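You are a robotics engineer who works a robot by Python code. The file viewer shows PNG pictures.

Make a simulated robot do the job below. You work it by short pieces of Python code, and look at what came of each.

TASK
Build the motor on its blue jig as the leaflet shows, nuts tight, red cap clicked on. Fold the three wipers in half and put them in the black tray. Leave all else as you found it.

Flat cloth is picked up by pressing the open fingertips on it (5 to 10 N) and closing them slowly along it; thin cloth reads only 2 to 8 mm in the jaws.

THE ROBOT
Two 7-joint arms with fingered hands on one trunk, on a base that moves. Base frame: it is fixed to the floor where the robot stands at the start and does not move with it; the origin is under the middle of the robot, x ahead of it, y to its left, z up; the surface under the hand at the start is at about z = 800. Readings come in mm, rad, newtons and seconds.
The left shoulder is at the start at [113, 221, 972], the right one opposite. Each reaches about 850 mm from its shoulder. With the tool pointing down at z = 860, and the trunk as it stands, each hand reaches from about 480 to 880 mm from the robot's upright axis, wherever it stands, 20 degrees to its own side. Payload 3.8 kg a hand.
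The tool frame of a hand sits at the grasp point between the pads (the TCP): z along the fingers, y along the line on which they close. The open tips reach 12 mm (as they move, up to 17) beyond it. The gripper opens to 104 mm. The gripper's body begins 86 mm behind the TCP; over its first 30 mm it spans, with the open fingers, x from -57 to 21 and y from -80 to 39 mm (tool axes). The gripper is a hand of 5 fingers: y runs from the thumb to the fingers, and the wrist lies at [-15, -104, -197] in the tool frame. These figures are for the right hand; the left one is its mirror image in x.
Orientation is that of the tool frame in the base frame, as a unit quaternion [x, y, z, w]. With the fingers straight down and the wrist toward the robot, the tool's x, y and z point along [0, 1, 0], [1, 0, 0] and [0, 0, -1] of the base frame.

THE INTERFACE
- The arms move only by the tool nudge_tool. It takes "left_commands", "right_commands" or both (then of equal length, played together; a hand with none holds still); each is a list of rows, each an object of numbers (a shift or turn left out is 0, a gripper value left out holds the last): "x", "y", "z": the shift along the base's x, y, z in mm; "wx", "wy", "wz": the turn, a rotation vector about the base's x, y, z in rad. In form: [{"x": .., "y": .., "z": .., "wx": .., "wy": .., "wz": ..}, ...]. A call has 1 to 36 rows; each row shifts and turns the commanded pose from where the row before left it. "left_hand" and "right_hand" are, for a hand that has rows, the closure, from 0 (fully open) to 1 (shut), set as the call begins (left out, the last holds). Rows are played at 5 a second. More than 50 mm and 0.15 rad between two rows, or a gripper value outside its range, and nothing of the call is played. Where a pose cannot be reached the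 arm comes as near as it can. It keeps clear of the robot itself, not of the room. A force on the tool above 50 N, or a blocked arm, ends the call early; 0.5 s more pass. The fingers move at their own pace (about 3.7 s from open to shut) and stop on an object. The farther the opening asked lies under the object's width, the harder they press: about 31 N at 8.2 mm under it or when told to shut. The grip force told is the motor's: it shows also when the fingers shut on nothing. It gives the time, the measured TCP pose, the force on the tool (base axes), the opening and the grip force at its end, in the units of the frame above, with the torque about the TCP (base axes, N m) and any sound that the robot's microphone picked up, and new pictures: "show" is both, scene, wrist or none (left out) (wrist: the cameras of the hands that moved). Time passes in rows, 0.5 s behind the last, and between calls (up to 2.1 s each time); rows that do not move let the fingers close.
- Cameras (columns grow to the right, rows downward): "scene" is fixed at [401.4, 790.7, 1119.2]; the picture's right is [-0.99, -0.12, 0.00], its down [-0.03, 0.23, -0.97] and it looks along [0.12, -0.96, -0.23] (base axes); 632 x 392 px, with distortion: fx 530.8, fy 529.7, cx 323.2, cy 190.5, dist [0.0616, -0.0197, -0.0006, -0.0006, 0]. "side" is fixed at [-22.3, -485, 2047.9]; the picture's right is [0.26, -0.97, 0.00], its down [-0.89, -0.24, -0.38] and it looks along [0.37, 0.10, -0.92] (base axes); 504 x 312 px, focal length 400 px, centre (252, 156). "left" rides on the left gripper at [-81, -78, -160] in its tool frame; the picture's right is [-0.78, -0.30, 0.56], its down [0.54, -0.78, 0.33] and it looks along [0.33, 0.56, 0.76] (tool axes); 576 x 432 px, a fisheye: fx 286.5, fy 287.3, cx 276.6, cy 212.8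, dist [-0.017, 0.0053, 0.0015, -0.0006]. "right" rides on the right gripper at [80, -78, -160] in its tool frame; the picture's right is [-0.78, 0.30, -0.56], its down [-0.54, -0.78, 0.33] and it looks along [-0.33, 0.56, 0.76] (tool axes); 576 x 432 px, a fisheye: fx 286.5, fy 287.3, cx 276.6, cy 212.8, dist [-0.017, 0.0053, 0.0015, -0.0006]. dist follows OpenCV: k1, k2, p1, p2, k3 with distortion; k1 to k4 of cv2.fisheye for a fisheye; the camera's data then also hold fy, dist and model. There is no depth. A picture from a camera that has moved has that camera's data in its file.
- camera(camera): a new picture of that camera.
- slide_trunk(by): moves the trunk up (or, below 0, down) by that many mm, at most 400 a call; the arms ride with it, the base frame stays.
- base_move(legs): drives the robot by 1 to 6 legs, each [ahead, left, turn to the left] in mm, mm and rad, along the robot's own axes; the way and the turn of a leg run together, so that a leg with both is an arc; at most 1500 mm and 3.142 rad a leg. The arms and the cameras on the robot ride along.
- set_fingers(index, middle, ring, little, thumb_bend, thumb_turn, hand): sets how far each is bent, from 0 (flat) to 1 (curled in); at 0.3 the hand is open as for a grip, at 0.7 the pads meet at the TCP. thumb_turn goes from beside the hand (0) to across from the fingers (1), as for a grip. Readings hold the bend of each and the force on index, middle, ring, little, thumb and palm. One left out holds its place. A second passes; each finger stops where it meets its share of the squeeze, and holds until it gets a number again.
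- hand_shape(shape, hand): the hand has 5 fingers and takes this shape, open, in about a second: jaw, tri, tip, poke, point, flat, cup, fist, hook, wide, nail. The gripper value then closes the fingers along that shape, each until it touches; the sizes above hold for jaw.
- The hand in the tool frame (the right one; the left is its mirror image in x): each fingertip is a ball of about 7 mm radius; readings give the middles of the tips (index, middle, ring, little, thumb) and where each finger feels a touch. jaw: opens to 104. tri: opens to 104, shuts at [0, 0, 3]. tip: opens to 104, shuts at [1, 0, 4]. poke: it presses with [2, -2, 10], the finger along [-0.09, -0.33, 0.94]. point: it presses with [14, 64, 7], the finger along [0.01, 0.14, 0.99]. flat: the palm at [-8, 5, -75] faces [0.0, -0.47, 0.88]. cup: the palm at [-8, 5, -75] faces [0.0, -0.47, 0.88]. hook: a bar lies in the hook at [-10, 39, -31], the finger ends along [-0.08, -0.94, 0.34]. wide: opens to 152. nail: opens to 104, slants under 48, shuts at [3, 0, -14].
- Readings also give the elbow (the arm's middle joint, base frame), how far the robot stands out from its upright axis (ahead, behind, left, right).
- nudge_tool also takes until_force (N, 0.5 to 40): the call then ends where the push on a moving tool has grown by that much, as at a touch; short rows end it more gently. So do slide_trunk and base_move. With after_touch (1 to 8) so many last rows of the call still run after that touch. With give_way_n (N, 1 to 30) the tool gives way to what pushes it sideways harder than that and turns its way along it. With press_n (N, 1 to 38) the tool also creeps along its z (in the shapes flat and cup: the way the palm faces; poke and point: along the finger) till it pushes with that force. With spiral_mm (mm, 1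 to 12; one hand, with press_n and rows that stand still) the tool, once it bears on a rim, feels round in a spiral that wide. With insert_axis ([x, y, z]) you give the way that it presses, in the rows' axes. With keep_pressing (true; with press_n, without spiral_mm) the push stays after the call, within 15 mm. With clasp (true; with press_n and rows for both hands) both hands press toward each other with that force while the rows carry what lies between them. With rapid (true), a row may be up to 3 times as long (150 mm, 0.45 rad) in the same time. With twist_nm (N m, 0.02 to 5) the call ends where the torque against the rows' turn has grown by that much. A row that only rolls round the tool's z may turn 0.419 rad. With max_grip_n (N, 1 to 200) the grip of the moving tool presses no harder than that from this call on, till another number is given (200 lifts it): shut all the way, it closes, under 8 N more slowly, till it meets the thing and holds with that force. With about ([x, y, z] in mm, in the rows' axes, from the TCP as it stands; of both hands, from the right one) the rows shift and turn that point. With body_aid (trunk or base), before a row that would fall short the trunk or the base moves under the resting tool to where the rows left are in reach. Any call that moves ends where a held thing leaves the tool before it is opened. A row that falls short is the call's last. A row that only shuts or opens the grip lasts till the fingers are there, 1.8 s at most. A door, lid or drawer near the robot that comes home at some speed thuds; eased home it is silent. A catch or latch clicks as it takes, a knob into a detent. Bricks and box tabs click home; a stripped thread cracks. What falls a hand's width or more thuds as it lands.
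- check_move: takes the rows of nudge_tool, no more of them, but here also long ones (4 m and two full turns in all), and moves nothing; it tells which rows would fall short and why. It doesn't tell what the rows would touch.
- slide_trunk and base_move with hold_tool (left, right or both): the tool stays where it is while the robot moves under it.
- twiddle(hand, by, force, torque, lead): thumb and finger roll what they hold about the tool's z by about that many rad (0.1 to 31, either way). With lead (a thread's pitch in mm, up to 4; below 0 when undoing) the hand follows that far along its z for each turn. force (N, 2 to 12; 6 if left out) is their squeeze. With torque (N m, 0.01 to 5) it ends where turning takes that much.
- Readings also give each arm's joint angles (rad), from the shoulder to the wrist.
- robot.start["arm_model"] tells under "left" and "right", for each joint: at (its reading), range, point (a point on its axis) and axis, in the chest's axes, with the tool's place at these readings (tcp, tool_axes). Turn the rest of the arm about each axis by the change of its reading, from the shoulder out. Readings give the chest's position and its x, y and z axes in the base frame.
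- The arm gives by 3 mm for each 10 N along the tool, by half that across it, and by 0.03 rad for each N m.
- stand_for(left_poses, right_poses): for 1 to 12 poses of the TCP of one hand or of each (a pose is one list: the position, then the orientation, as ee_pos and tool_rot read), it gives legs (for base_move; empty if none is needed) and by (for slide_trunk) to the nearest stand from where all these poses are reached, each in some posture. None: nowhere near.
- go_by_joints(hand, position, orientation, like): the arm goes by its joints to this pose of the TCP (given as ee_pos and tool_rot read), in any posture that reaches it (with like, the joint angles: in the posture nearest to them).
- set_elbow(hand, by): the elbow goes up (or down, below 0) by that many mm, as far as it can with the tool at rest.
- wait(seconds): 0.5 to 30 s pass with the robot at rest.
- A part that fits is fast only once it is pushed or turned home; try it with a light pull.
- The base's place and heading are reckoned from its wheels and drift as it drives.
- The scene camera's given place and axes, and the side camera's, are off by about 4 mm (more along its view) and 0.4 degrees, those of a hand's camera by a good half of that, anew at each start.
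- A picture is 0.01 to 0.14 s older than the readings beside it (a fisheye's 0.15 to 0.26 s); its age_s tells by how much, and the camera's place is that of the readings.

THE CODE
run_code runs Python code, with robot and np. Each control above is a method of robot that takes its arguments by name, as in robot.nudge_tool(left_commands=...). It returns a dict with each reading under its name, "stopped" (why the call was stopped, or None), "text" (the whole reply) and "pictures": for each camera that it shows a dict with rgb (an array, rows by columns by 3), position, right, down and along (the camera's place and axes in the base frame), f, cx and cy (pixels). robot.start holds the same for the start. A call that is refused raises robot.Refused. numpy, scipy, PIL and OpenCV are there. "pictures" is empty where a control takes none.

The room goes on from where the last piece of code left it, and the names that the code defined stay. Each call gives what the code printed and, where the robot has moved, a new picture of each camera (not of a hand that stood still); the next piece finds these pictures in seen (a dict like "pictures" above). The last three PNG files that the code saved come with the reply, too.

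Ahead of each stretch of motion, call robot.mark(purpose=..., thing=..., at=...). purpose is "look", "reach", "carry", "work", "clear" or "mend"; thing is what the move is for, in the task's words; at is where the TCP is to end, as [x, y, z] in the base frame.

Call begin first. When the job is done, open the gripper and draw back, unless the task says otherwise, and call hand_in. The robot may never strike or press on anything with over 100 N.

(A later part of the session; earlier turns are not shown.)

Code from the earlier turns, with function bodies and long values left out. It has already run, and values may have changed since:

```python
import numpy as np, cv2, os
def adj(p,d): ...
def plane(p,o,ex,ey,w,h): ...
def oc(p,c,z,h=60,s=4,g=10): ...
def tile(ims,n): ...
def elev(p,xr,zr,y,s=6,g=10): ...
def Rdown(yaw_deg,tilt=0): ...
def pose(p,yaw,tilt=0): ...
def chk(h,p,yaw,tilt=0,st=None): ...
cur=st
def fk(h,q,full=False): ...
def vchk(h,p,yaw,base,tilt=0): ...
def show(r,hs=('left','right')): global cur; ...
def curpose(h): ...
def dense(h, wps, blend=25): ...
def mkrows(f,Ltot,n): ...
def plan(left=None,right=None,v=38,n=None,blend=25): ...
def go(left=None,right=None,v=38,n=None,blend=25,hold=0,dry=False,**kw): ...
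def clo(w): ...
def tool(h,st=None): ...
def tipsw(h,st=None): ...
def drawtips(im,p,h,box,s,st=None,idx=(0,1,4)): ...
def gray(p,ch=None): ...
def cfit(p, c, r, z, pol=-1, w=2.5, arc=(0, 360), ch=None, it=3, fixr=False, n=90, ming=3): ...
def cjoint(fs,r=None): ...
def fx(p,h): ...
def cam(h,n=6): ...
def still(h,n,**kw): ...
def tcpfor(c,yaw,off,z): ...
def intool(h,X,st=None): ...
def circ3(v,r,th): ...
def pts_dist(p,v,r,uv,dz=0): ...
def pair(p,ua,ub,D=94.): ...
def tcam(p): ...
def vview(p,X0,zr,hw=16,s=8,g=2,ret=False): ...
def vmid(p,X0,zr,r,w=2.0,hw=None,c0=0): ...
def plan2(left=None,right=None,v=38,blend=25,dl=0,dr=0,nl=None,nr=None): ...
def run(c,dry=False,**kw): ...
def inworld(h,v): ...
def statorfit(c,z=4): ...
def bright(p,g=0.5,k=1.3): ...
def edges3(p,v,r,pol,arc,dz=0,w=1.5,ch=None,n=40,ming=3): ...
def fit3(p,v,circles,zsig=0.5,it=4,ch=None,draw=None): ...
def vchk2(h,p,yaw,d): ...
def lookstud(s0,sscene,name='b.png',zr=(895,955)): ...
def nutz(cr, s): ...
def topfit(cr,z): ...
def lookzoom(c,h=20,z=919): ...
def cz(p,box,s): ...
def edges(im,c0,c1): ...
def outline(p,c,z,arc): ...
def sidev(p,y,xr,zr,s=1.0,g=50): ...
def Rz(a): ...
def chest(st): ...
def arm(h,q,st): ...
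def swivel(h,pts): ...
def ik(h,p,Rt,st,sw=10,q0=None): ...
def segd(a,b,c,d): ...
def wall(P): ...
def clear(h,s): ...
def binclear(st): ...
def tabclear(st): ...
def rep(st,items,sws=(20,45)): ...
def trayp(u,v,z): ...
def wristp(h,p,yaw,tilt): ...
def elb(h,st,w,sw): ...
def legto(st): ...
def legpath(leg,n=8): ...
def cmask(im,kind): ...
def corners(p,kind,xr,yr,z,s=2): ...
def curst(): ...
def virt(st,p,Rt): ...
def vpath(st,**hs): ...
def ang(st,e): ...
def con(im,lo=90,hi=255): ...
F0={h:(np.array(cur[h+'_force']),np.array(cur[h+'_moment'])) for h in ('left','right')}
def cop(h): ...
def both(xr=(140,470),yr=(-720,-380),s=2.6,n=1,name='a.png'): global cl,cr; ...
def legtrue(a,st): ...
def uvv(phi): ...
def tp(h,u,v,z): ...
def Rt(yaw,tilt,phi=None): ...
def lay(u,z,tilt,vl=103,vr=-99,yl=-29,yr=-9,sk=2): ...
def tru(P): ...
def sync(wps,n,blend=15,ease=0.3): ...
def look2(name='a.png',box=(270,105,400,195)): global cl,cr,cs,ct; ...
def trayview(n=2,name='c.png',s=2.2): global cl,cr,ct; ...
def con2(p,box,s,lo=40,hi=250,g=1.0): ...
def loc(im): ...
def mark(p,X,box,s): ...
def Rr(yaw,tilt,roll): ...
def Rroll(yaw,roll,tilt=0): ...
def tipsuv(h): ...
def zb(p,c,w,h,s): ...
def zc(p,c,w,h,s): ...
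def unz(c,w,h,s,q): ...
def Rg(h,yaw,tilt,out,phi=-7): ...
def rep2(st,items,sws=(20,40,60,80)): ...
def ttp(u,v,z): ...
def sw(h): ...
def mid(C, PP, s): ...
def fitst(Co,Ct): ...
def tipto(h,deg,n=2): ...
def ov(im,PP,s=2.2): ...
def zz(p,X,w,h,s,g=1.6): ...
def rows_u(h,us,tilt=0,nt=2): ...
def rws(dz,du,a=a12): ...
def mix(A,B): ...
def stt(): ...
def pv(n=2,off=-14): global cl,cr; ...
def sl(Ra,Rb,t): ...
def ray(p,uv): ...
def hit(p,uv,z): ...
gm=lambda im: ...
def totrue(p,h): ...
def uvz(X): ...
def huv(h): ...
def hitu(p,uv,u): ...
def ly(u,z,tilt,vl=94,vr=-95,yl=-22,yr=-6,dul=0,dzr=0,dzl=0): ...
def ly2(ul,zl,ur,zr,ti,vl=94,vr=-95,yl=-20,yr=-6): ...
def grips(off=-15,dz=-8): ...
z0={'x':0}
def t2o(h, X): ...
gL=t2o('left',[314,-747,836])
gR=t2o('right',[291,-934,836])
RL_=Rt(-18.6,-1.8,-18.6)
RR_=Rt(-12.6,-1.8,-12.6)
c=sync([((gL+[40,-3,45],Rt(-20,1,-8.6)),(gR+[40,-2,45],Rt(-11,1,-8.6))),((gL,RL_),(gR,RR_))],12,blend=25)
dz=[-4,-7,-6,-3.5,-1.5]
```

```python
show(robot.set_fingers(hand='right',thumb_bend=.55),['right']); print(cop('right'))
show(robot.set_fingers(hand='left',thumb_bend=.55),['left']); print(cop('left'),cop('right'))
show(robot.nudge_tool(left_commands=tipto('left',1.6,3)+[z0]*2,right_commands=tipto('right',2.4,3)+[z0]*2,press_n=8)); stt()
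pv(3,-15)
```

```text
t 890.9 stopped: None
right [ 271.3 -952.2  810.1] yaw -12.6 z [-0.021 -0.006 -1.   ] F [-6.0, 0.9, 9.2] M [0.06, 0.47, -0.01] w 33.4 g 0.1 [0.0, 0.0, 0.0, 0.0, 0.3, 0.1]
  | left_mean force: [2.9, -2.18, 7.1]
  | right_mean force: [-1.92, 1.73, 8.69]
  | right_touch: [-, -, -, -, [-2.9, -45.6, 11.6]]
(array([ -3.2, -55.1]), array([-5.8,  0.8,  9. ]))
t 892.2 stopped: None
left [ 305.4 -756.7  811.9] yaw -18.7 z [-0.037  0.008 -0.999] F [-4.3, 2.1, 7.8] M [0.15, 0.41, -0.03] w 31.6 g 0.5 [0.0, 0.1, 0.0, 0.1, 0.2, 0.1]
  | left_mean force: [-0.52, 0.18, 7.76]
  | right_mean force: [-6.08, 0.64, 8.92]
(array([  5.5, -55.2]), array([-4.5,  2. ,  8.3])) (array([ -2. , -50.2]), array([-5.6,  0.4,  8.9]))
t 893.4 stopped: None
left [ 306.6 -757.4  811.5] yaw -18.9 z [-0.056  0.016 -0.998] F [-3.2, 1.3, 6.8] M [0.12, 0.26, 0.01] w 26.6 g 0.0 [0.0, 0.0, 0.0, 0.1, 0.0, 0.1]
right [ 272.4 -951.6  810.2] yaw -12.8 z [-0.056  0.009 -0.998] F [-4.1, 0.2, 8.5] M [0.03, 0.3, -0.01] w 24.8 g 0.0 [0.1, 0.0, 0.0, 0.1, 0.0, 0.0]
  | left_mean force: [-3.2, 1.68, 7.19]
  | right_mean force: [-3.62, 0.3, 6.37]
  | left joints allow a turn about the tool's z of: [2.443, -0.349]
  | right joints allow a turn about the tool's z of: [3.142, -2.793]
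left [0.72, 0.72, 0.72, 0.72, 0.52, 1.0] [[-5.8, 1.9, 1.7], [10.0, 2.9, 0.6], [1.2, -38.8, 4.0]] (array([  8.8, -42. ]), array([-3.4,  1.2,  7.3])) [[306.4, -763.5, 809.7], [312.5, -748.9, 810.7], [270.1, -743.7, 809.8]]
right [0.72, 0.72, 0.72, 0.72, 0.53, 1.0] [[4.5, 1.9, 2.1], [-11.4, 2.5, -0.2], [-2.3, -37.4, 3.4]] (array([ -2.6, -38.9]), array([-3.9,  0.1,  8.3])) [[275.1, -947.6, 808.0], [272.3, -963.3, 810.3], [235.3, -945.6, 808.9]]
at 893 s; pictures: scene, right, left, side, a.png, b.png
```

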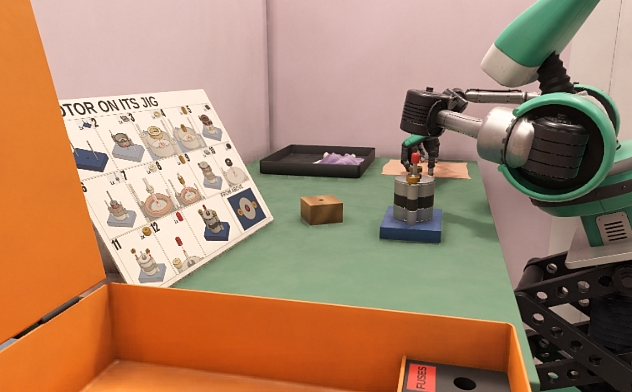

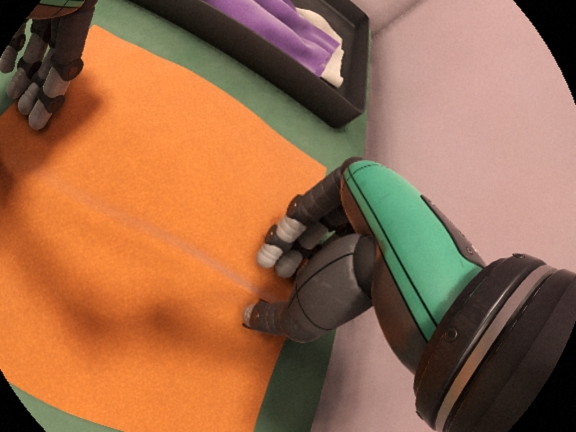

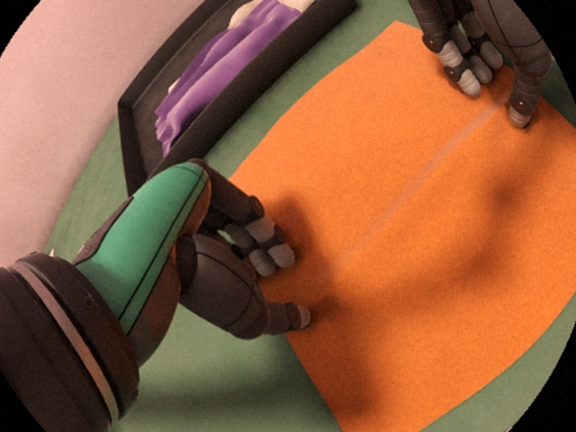

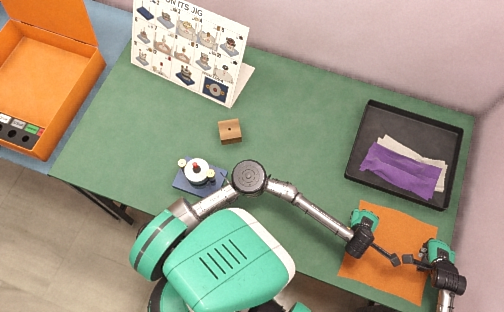

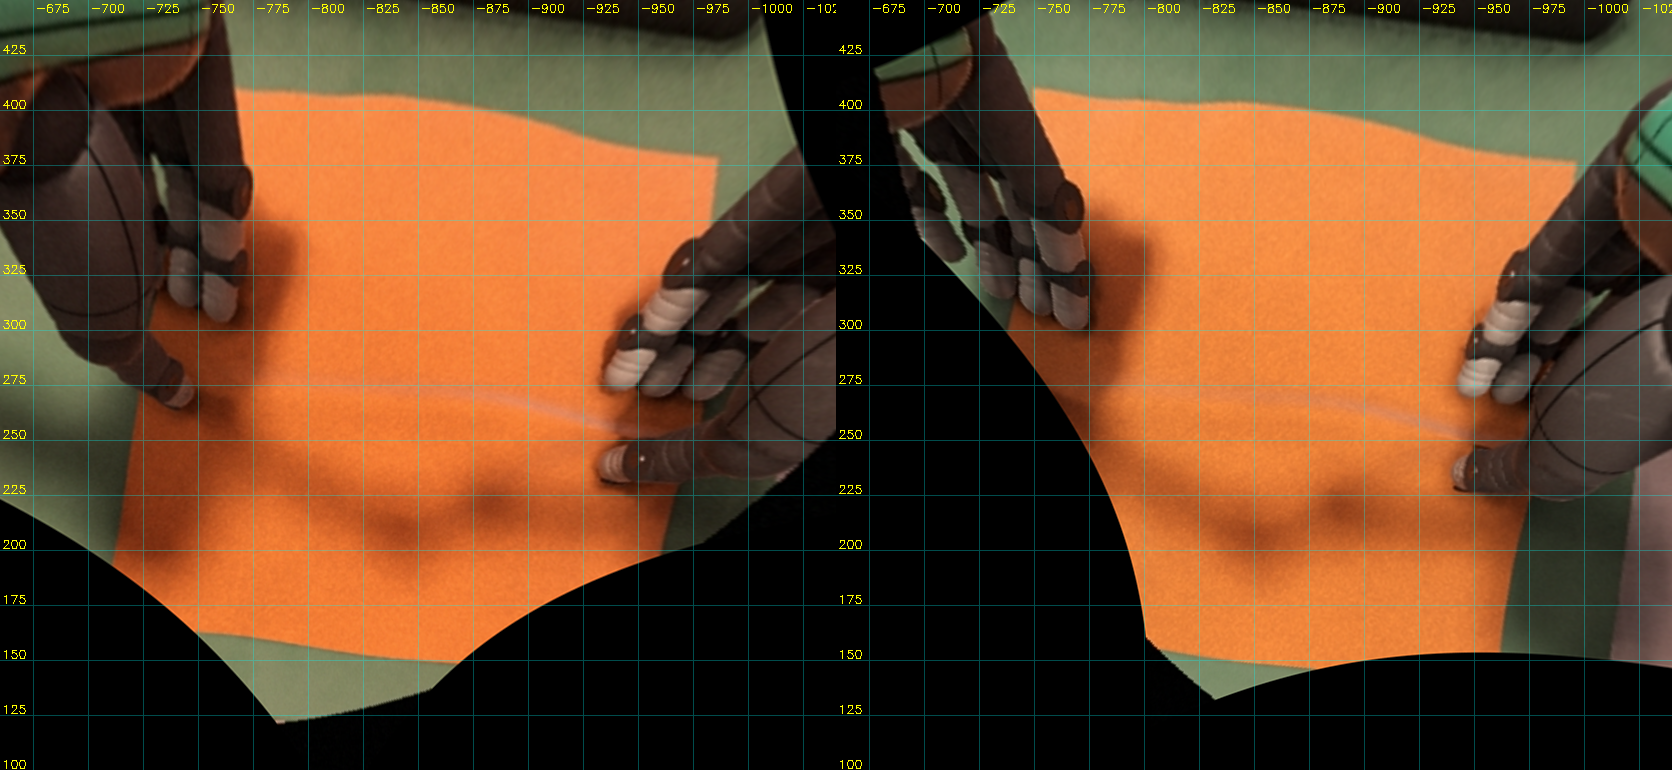

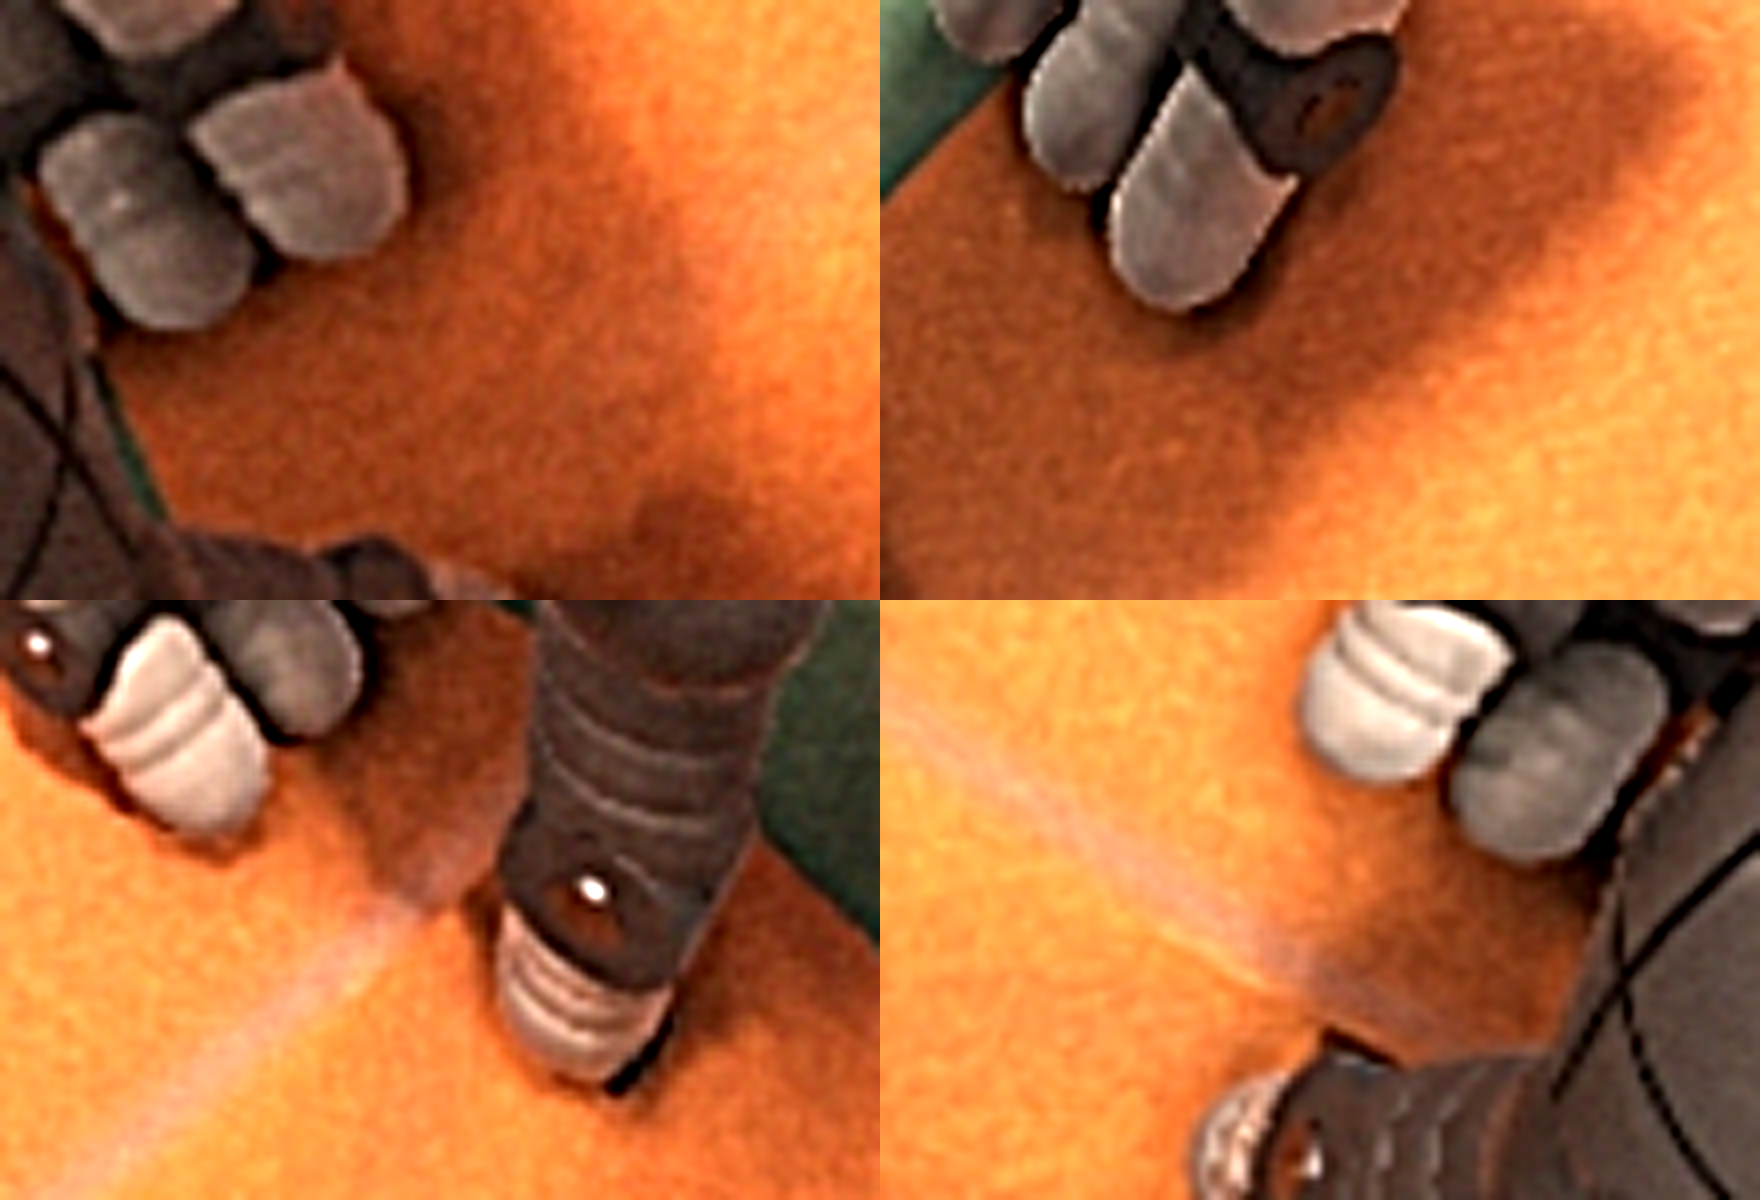

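```python
show(robot.nudge_tool(left_commands=tipto('left',2.2,2)+[z0],right_commands=tipto('right',2.0,2)+[z0],press_n=7.5)); print(cop('left'),cop('right'))
show(robot.set_fingers(hand='left',thumb_bend=.64),['left']); print(cop('left'),cop('right'))
show(robot.set_fingers(hand='right',thumb_bend=.64),['right']); print(cop('left'),cop('right'))
show(robot.nudge_tool(left_commands=[z0]*2,right_commands=[z0]*2,press_n=7)); stt()
pv(3,-12)
```

```text
t 894.3 stopped: None
left [ 307.6 -757.9  811. ] yaw -18.7 z [-0.089  0.027 -0.996] F [-1.2, 1.1, 6.7] M [0.02, 0.12, 0.0] w 21.6 g 0.2 [0.0, 0.0, 0.1, 0.1, 0.0, 0.1]
right [ 273.9 -952.   809.5] yaw -12.7 z [-0.084  0.012 -0.996] F [-2.9, 0.1, 7.3] M [0.0, 0.15, -0.02] w 22.1 g 0.1 [0.0, 0.0, 0.0, 0.0, 0.1, 0.0]
  | left joints allow a turn about the tool's z of: [2.269, -0.349]
  | right joints allow a turn about the tool's z of: [3.142, -2.443]
(array([  2.1, -19.7]), array([-1.4,  1. ,  7.2])) (array([ -2.5, -23.9]), array([-2.7, -0. ,  7.1]))
t 895.1 stopped: None
left [ 306.7 -757.6  811.5] yaw -18.8 z [-0.091  0.031 -0.995] F [-3.2, 2.4, 8.2] M [0.06, 0.25, -0.03] w 18.8 g 0.2 [0.0, 0.0, 0.0, 0.1, 0.0, 0.0]
  | left_mean force: [-2.42, 1.97, 7.67]
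  | right_mean force: [-2.52, -0.73, 6.56]
(array([  1.2, -31.8]), array([-3.4,  2.3,  8.7])) (array([ -3.4, -22.7]), array([-2.1, -1.2,  6.1]))
t 896.0 stopped: None
right [ 272.  -951.1  810.4] yaw -12.7 z [-0.087  0.012 -0.996] F [-5.6, 0.5, 8.3] M [0.0, 0.23, -0.01] w 19.1 g 0.1 [0.1, 0.1, 0.0, 0.0, 0.1, 0.0]
  | left_mean force: [-3.17, 2.29, 8.28]
  | right_mean force: [-4.06, -0.32, 7.51]
(array([ -1.6, -27.7]), array([-3.7,  2. ,  9.3])) (array([ -4.4, -30.5]), array([-5.4,  0.4,  8.1]))
t 897.0 stopped: None
left [ 306.4 -757.3  811.8] yaw -18.9 z [-0.092  0.03  -0.995] F [-4.1, 1.5, 7.1] M [0.04, 0.25, -0.01] w 17.2 g 0.0 [0.0, 0.0, 0.0, 0.1, 0.1, 0.0]
right [ 272.2 -951.6  811. ] yaw -12.7 z [-0.088  0.014 -0.996] F [-4.9, 1.0, 7.7] M [0.02, 0.26, -0.02] w 16.9 g 0.2 [0.1, 0.1, 0.0, 0.0, 0.0, 0.1]
  | left_mean force: [-3.77, 1.59, 7.83]
  | right_mean force: [-5.24, 0.82, 7.97]
  | left joints allow a turn about the tool's z of: [2.269, -0.349]
  | right joints allow a turn about the tool's z of: [3.142, -2.443]
left [0.72, 0.72, 0.72, 0.72, 0.57, 1.0] [[-5.3, 2.3, 1.3], [9.1, 3.2, 0.2], [0.3, -30.5, 4.4]] (array([ -1.1, -35.6]), array([-4.3,  1.4,  7.6])) [[306.7, -763.0, 810.3], [312.3, -749.7, 811.3], [277.4, -747.1, 810.4]]
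right [0.72, 0.72, 0.72, 0.72, 0.58, 1.0] [[4.8, 2.5, 1.4], [-11.4, 2.5, -0.2], [-1.5, -28.8, 3.4]] (array([ -3. , -37.4]), array([-4.7,  0.8,  7.5])) [[275.6, -947.4, 809.4], [272.1, -963.3, 811.0], [243.6, -946.7, 810.2]]
at 897 s; pictures: scene, right, left, side, a.png, b.png
```

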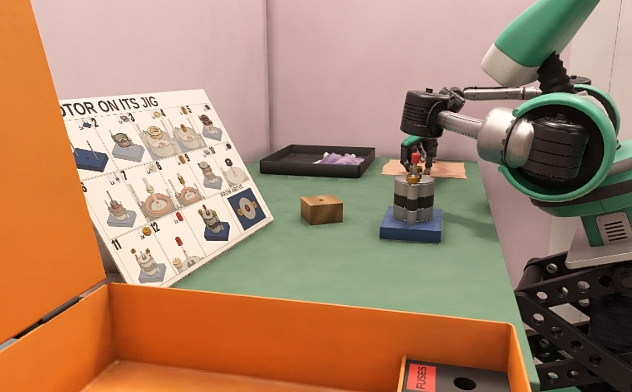

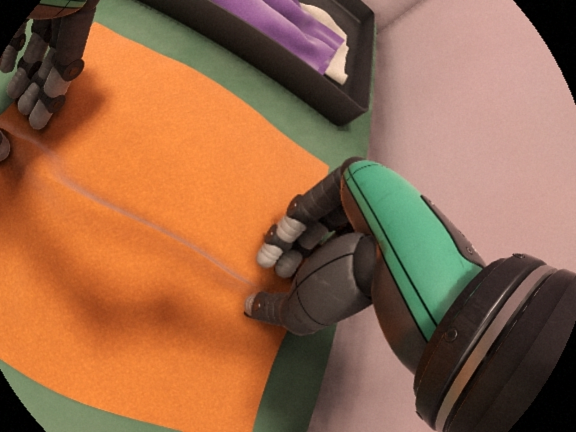

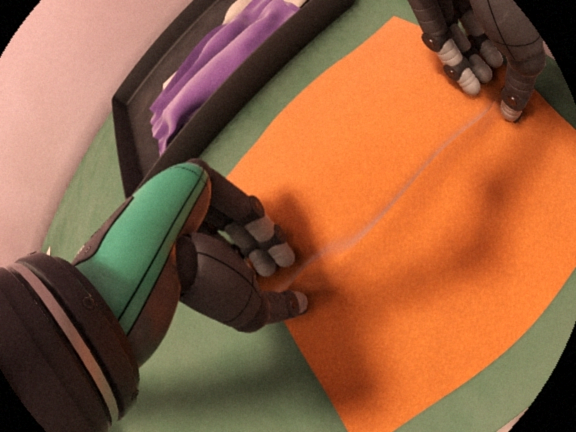

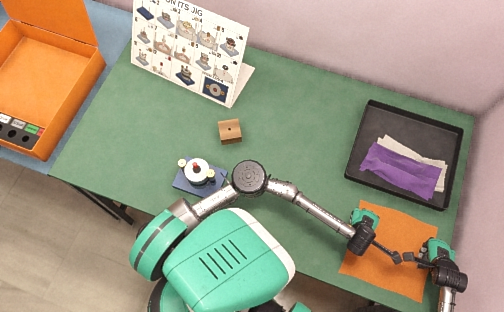

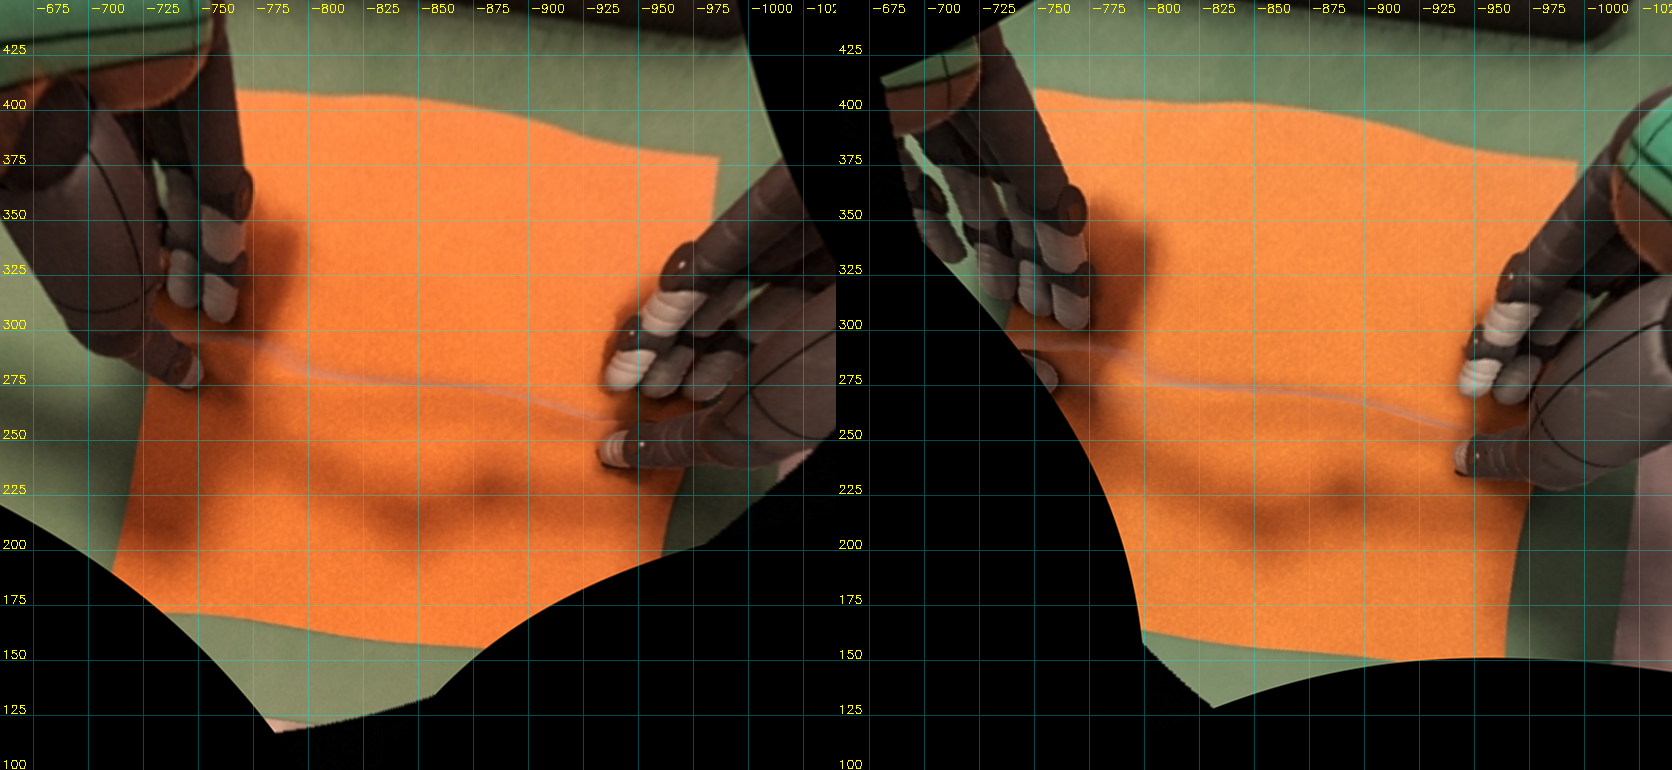

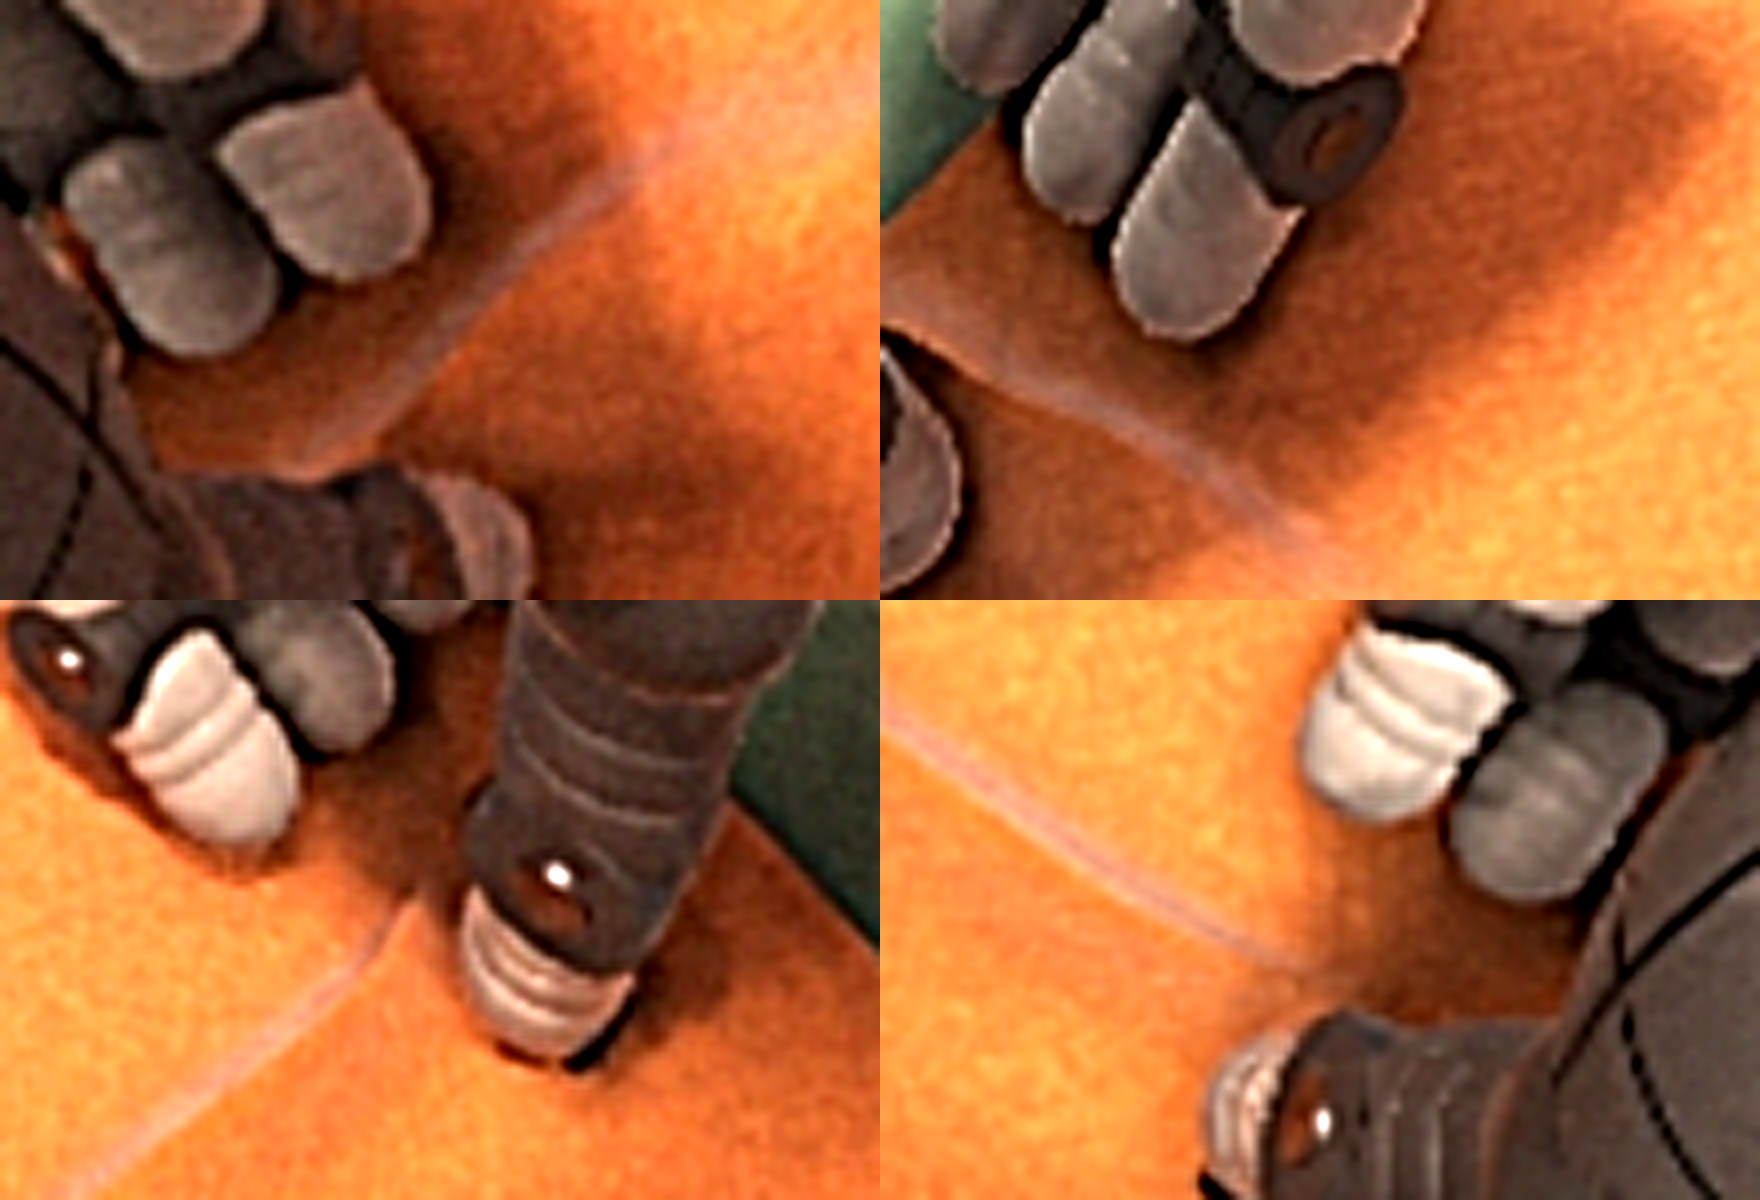

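```python
show(robot.set_fingers(hand='left',thumb_bend=.745),[]); print(cop('left'),cop('right'))
show(robot.set_fingers(hand='right',thumb_bend=.745),[]); print(cop('left'),cop('right'))
show(robot.nudge_tool(left_commands=[z0]*7,right_commands=[z0]*7,press_n=5.5)); stt()
pv(3,-6)
```

```text
t 898.3 stopped: None
  | left_mean force: [-4.44, 1.58, 8.25]
  | right_mean force: [-5.3, 0.91, 7.88]
(array([  0.4, -35.5]), array([-5.9,  2.1, 10.1])) (array([ -3.6, -34.1]), array([-4.9,  0.6,  7.6]))
t 899.3 stopped: None
  | left_mean force: [-5.76, 2.47, 9.65]
  | right_mean force: [-5.48, 0.76, 7.94]
(array([ -1.8, -38.9]), array([-5.8,  2.5, 10.1])) (array([ -3.2, -31.2]), array([-5.7,  0.4,  8. ]))
t 901.2 stopped: None
left [ 305.8 -756.9  813.5] yaw -18.9 z [-0.088  0.03  -0.996] F [-4.7, 2.5, 7.5] M [0.03, 0.18, -0.02] w 3.2 g 0.1 [0.1, 0.1, 0.0, 0.0, 0.0, 0.1]
right [ 272.6 -951.3  812. ] yaw -12.7 z [-0.084  0.012 -0.996] F [-4.6, 0.7, 6.2] M [-0.02, 0.08, -0.02] w 2.5 g 0.1 [0.0, 0.0, 0.1, 0.0, 0.0, 0.0]
  | left_mean force: [-4.35, 1.97, 6.99]
  | right_mean force: [-4.87, 0.74, 6.73]
  | left joints allow a turn about the tool's z of: [2.269, -0.349]
  | right joints allow a turn about the tool's z of: [2.967, -2.443]
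left [0.72, 0.72, 0.72, 0.72, 0.69, 1.0] [[-5.3, 2.3, 1.3], [9.1, 3.2, 0.2], [-0.7, -14.3, 4.2]] (array([  0.6, -25.2]), array([-4.9,  2.4,  8. ])) [[306.1, -762.6, 812.0], [311.7, -749.3, 813.0], [291.7, -752.8, 810.6]]
right [0.72, 0.72, 0.72, 0.72, 0.67, 1.0] [[5.0, 3.0, 1.3], [-11.3, 2.4, 1.3], [-0.2, -13.9, 4.6]] (array([ -3.7, -16.2]), array([-4.4,  0.5,  6. ])) [[276.5, -947.1, 810.4], [272.3, -962.8, 810.6], [258.7, -948.4, 808.6]]
at 901 s; pictures: scene, right, left, side, a.png, b.png
```

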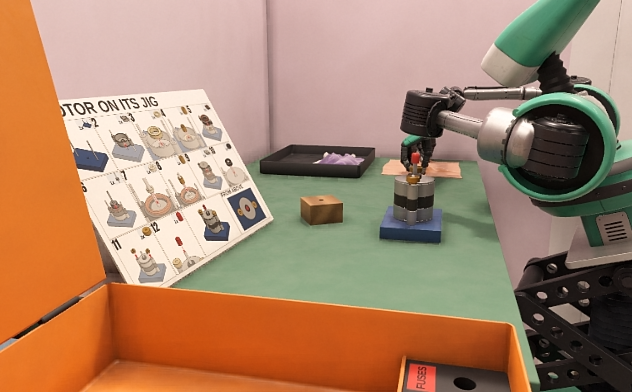

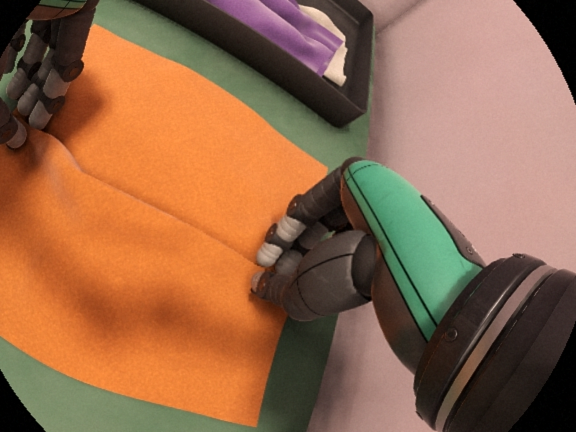

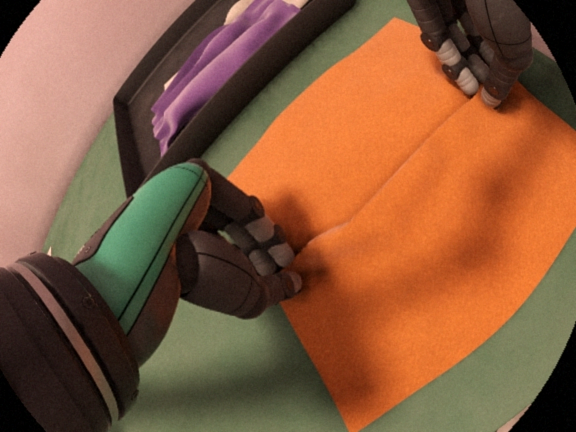

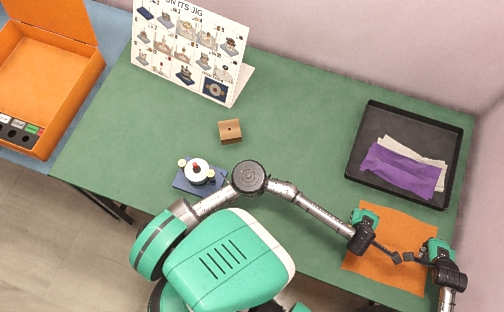

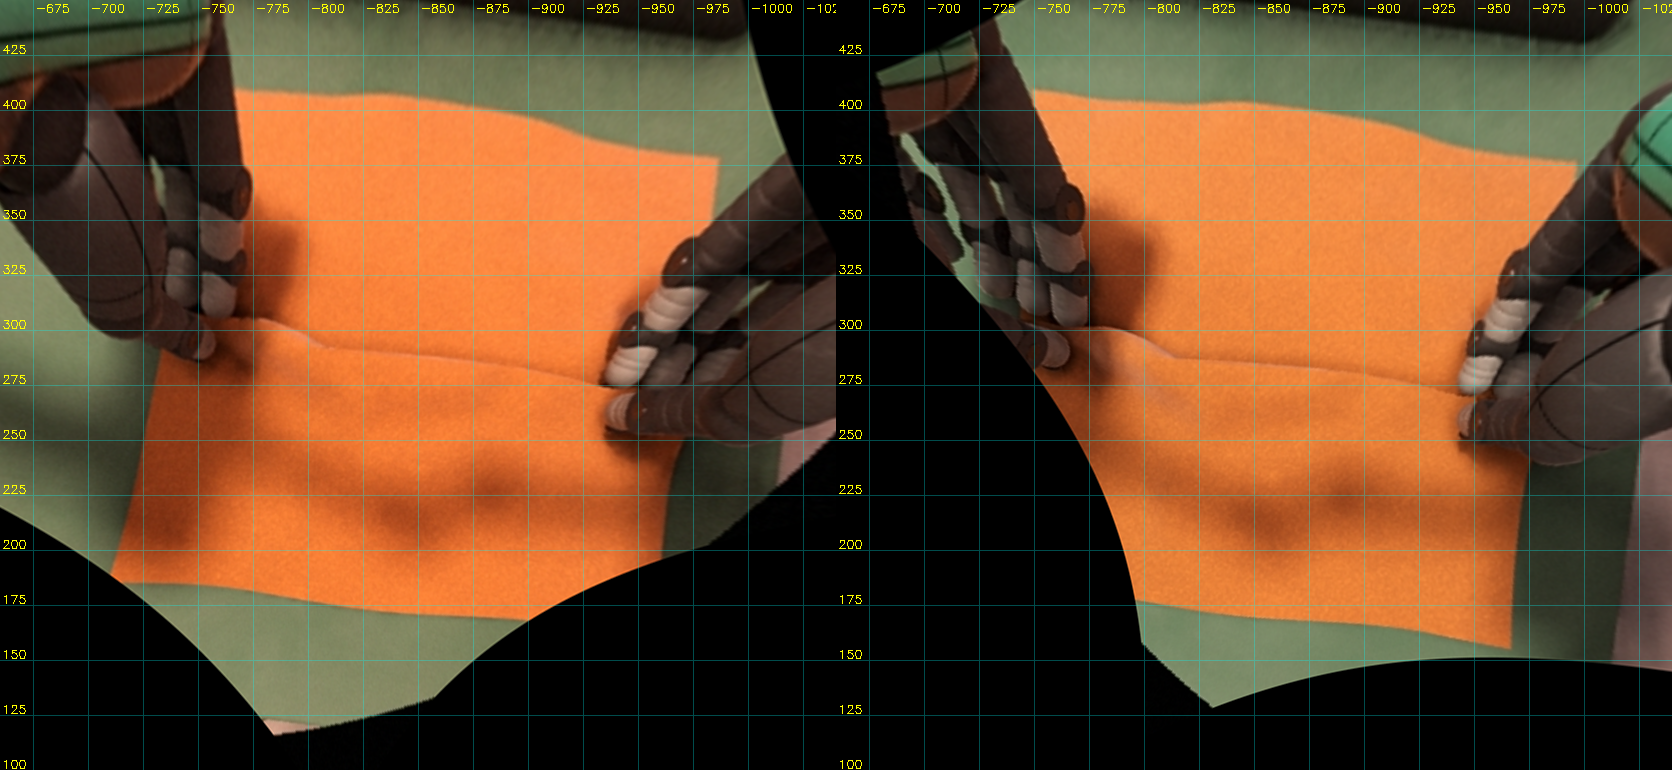

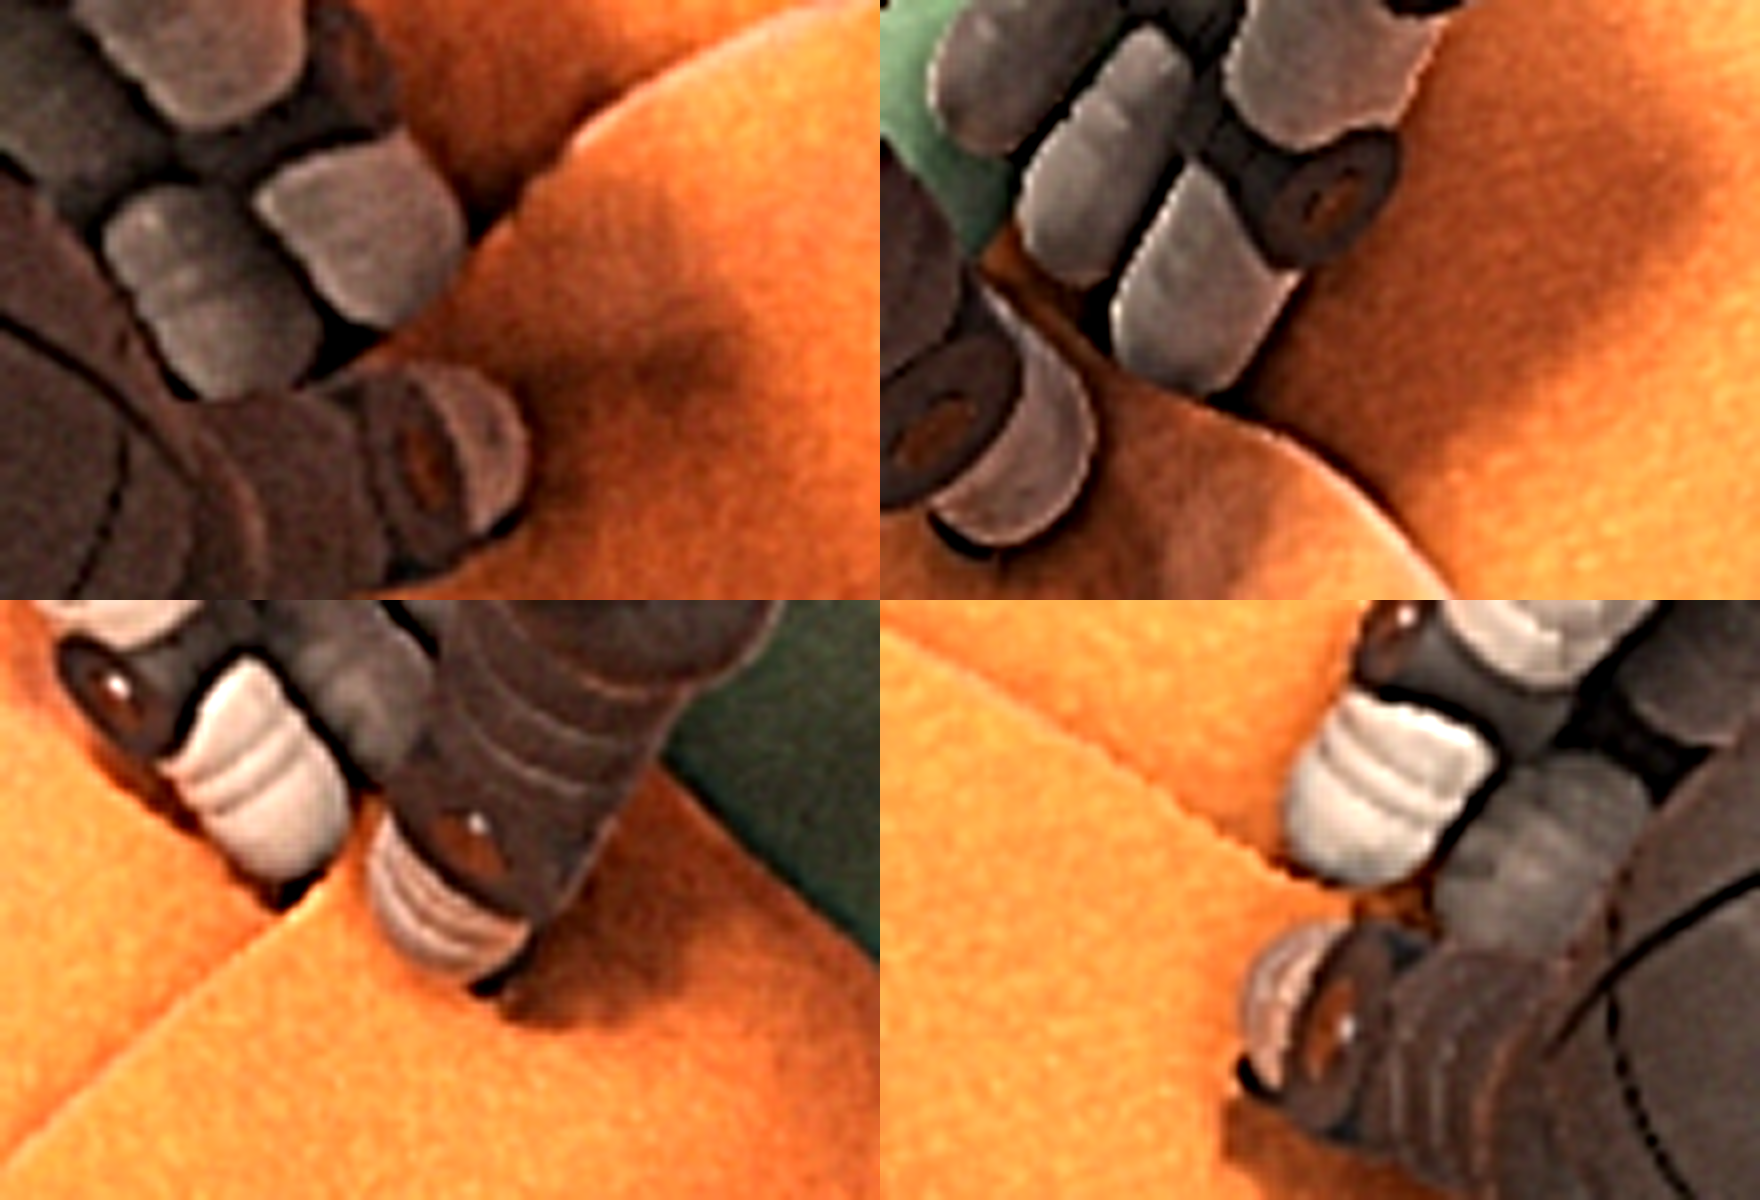

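```python
robot.mark(purpose='mend',thing='orange wiper',at=[306,-757,813])
show(robot.set_fingers(hand='left',thumb_bend=.66),[]); show(robot.set_fingers(hand='right',thumb_bend=.66),[])
show(robot.nudge_tool(left_commands=[dict(z=.8),z0,z0],right_commands=[dict(z=.8),z0,z0],press_n=2.5)); print(cop('left'),cop('right'))
show(robot.set_fingers(hand='left',thumb_bend=.56),[]); show(robot.set_fingers(hand='right',thumb_bend=.56),[]); stt()
pv(3,-12)
```

```text
t 902.2 stopped: None
  | left_mean force: [-2.4, 1.21, 6.73]
  | right_mean force: [-4.95, 0.84, 6.83]
t 903.2 stopped: None
  | left_mean force: [-1.59, 0.71, 6.8]
  | right_mean force: [-2.6, 0.4, 6.33]
t 903.9 stopped: None
left [ 307.9 -758.   813.2] yaw -18.8 z [-0.086  0.032 -0.996] F [-1.3, 1.3, 2.3] M [-0.04, 0.07, -0.03] w 4.6 g 0.1 [0.0, 0.1, 0.0, 0.0, 0.0, 0.1]
right [ 274.4 -952.3  811.9] yaw -12.7 z [-0.082  0.013 -0.997] F [-1.6, 0.5, 2.7] M [-0.04, 0.0, -0.03] w 3.8 g 0.1 [0.0, 0.0, 0.0, 0.0, 0.0, 0.0]
  | left_mean force: [-1.28, 1.19, 2.95]
  | right_mean force: [-1.85, 0.53, 2.93]
  | left joints allow a turn about the tool's z of: [2.269, -0.349]
  | right joints allow a turn about the tool's z of: [2.967, -2.443]
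(array([ -9.2, -26.9]), array([-1.5,  1.2,  2.8])) (array([-9.6, -6. ]), array([-1.4,  0.4,  2.5]))
t 904.8 stopped: None
  | left_mean force: [0.79, -0.08, 1.85]
  | right_mean force: [-1.83, 0.35, 2.74]
t 905.8 stopped: None
  | left_mean force: [1.71, -0.16, 2.31]
  | right_mean force: [-0.28, 0.07, 1.89]
left [0.72, 0.72, 0.72, 0.72, 0.57, 1.0] [[-5.3, 2.3, 1.3], [9.1, 3.2, 0.2], [-1.2, -27.1, 3.0]] (array([-3.2, -9.4]), array([ 1.6, -0.3,  3. ])) [[310.4, -763.5, 810.6], [315.9, -750.2, 811.6], [283.8, -750.2, 811.5]]
right [0.72, 0.72, 0.72, 0.72, 0.58, 1.0] [[5.1, 2.2, 0.7], [-11.3, 2.4, 1.3], [0.0, -25.8, 3.2]] (array([-9. , 36.1]), array([0.5, 0.2, 1.2])) [[278.6, -947.7, 809.3], [275.1, -963.7, 808.8], [250.1, -946.5, 809.2]]
at 906 s; pictures: scene, right, left, side, a.png, b.png
```

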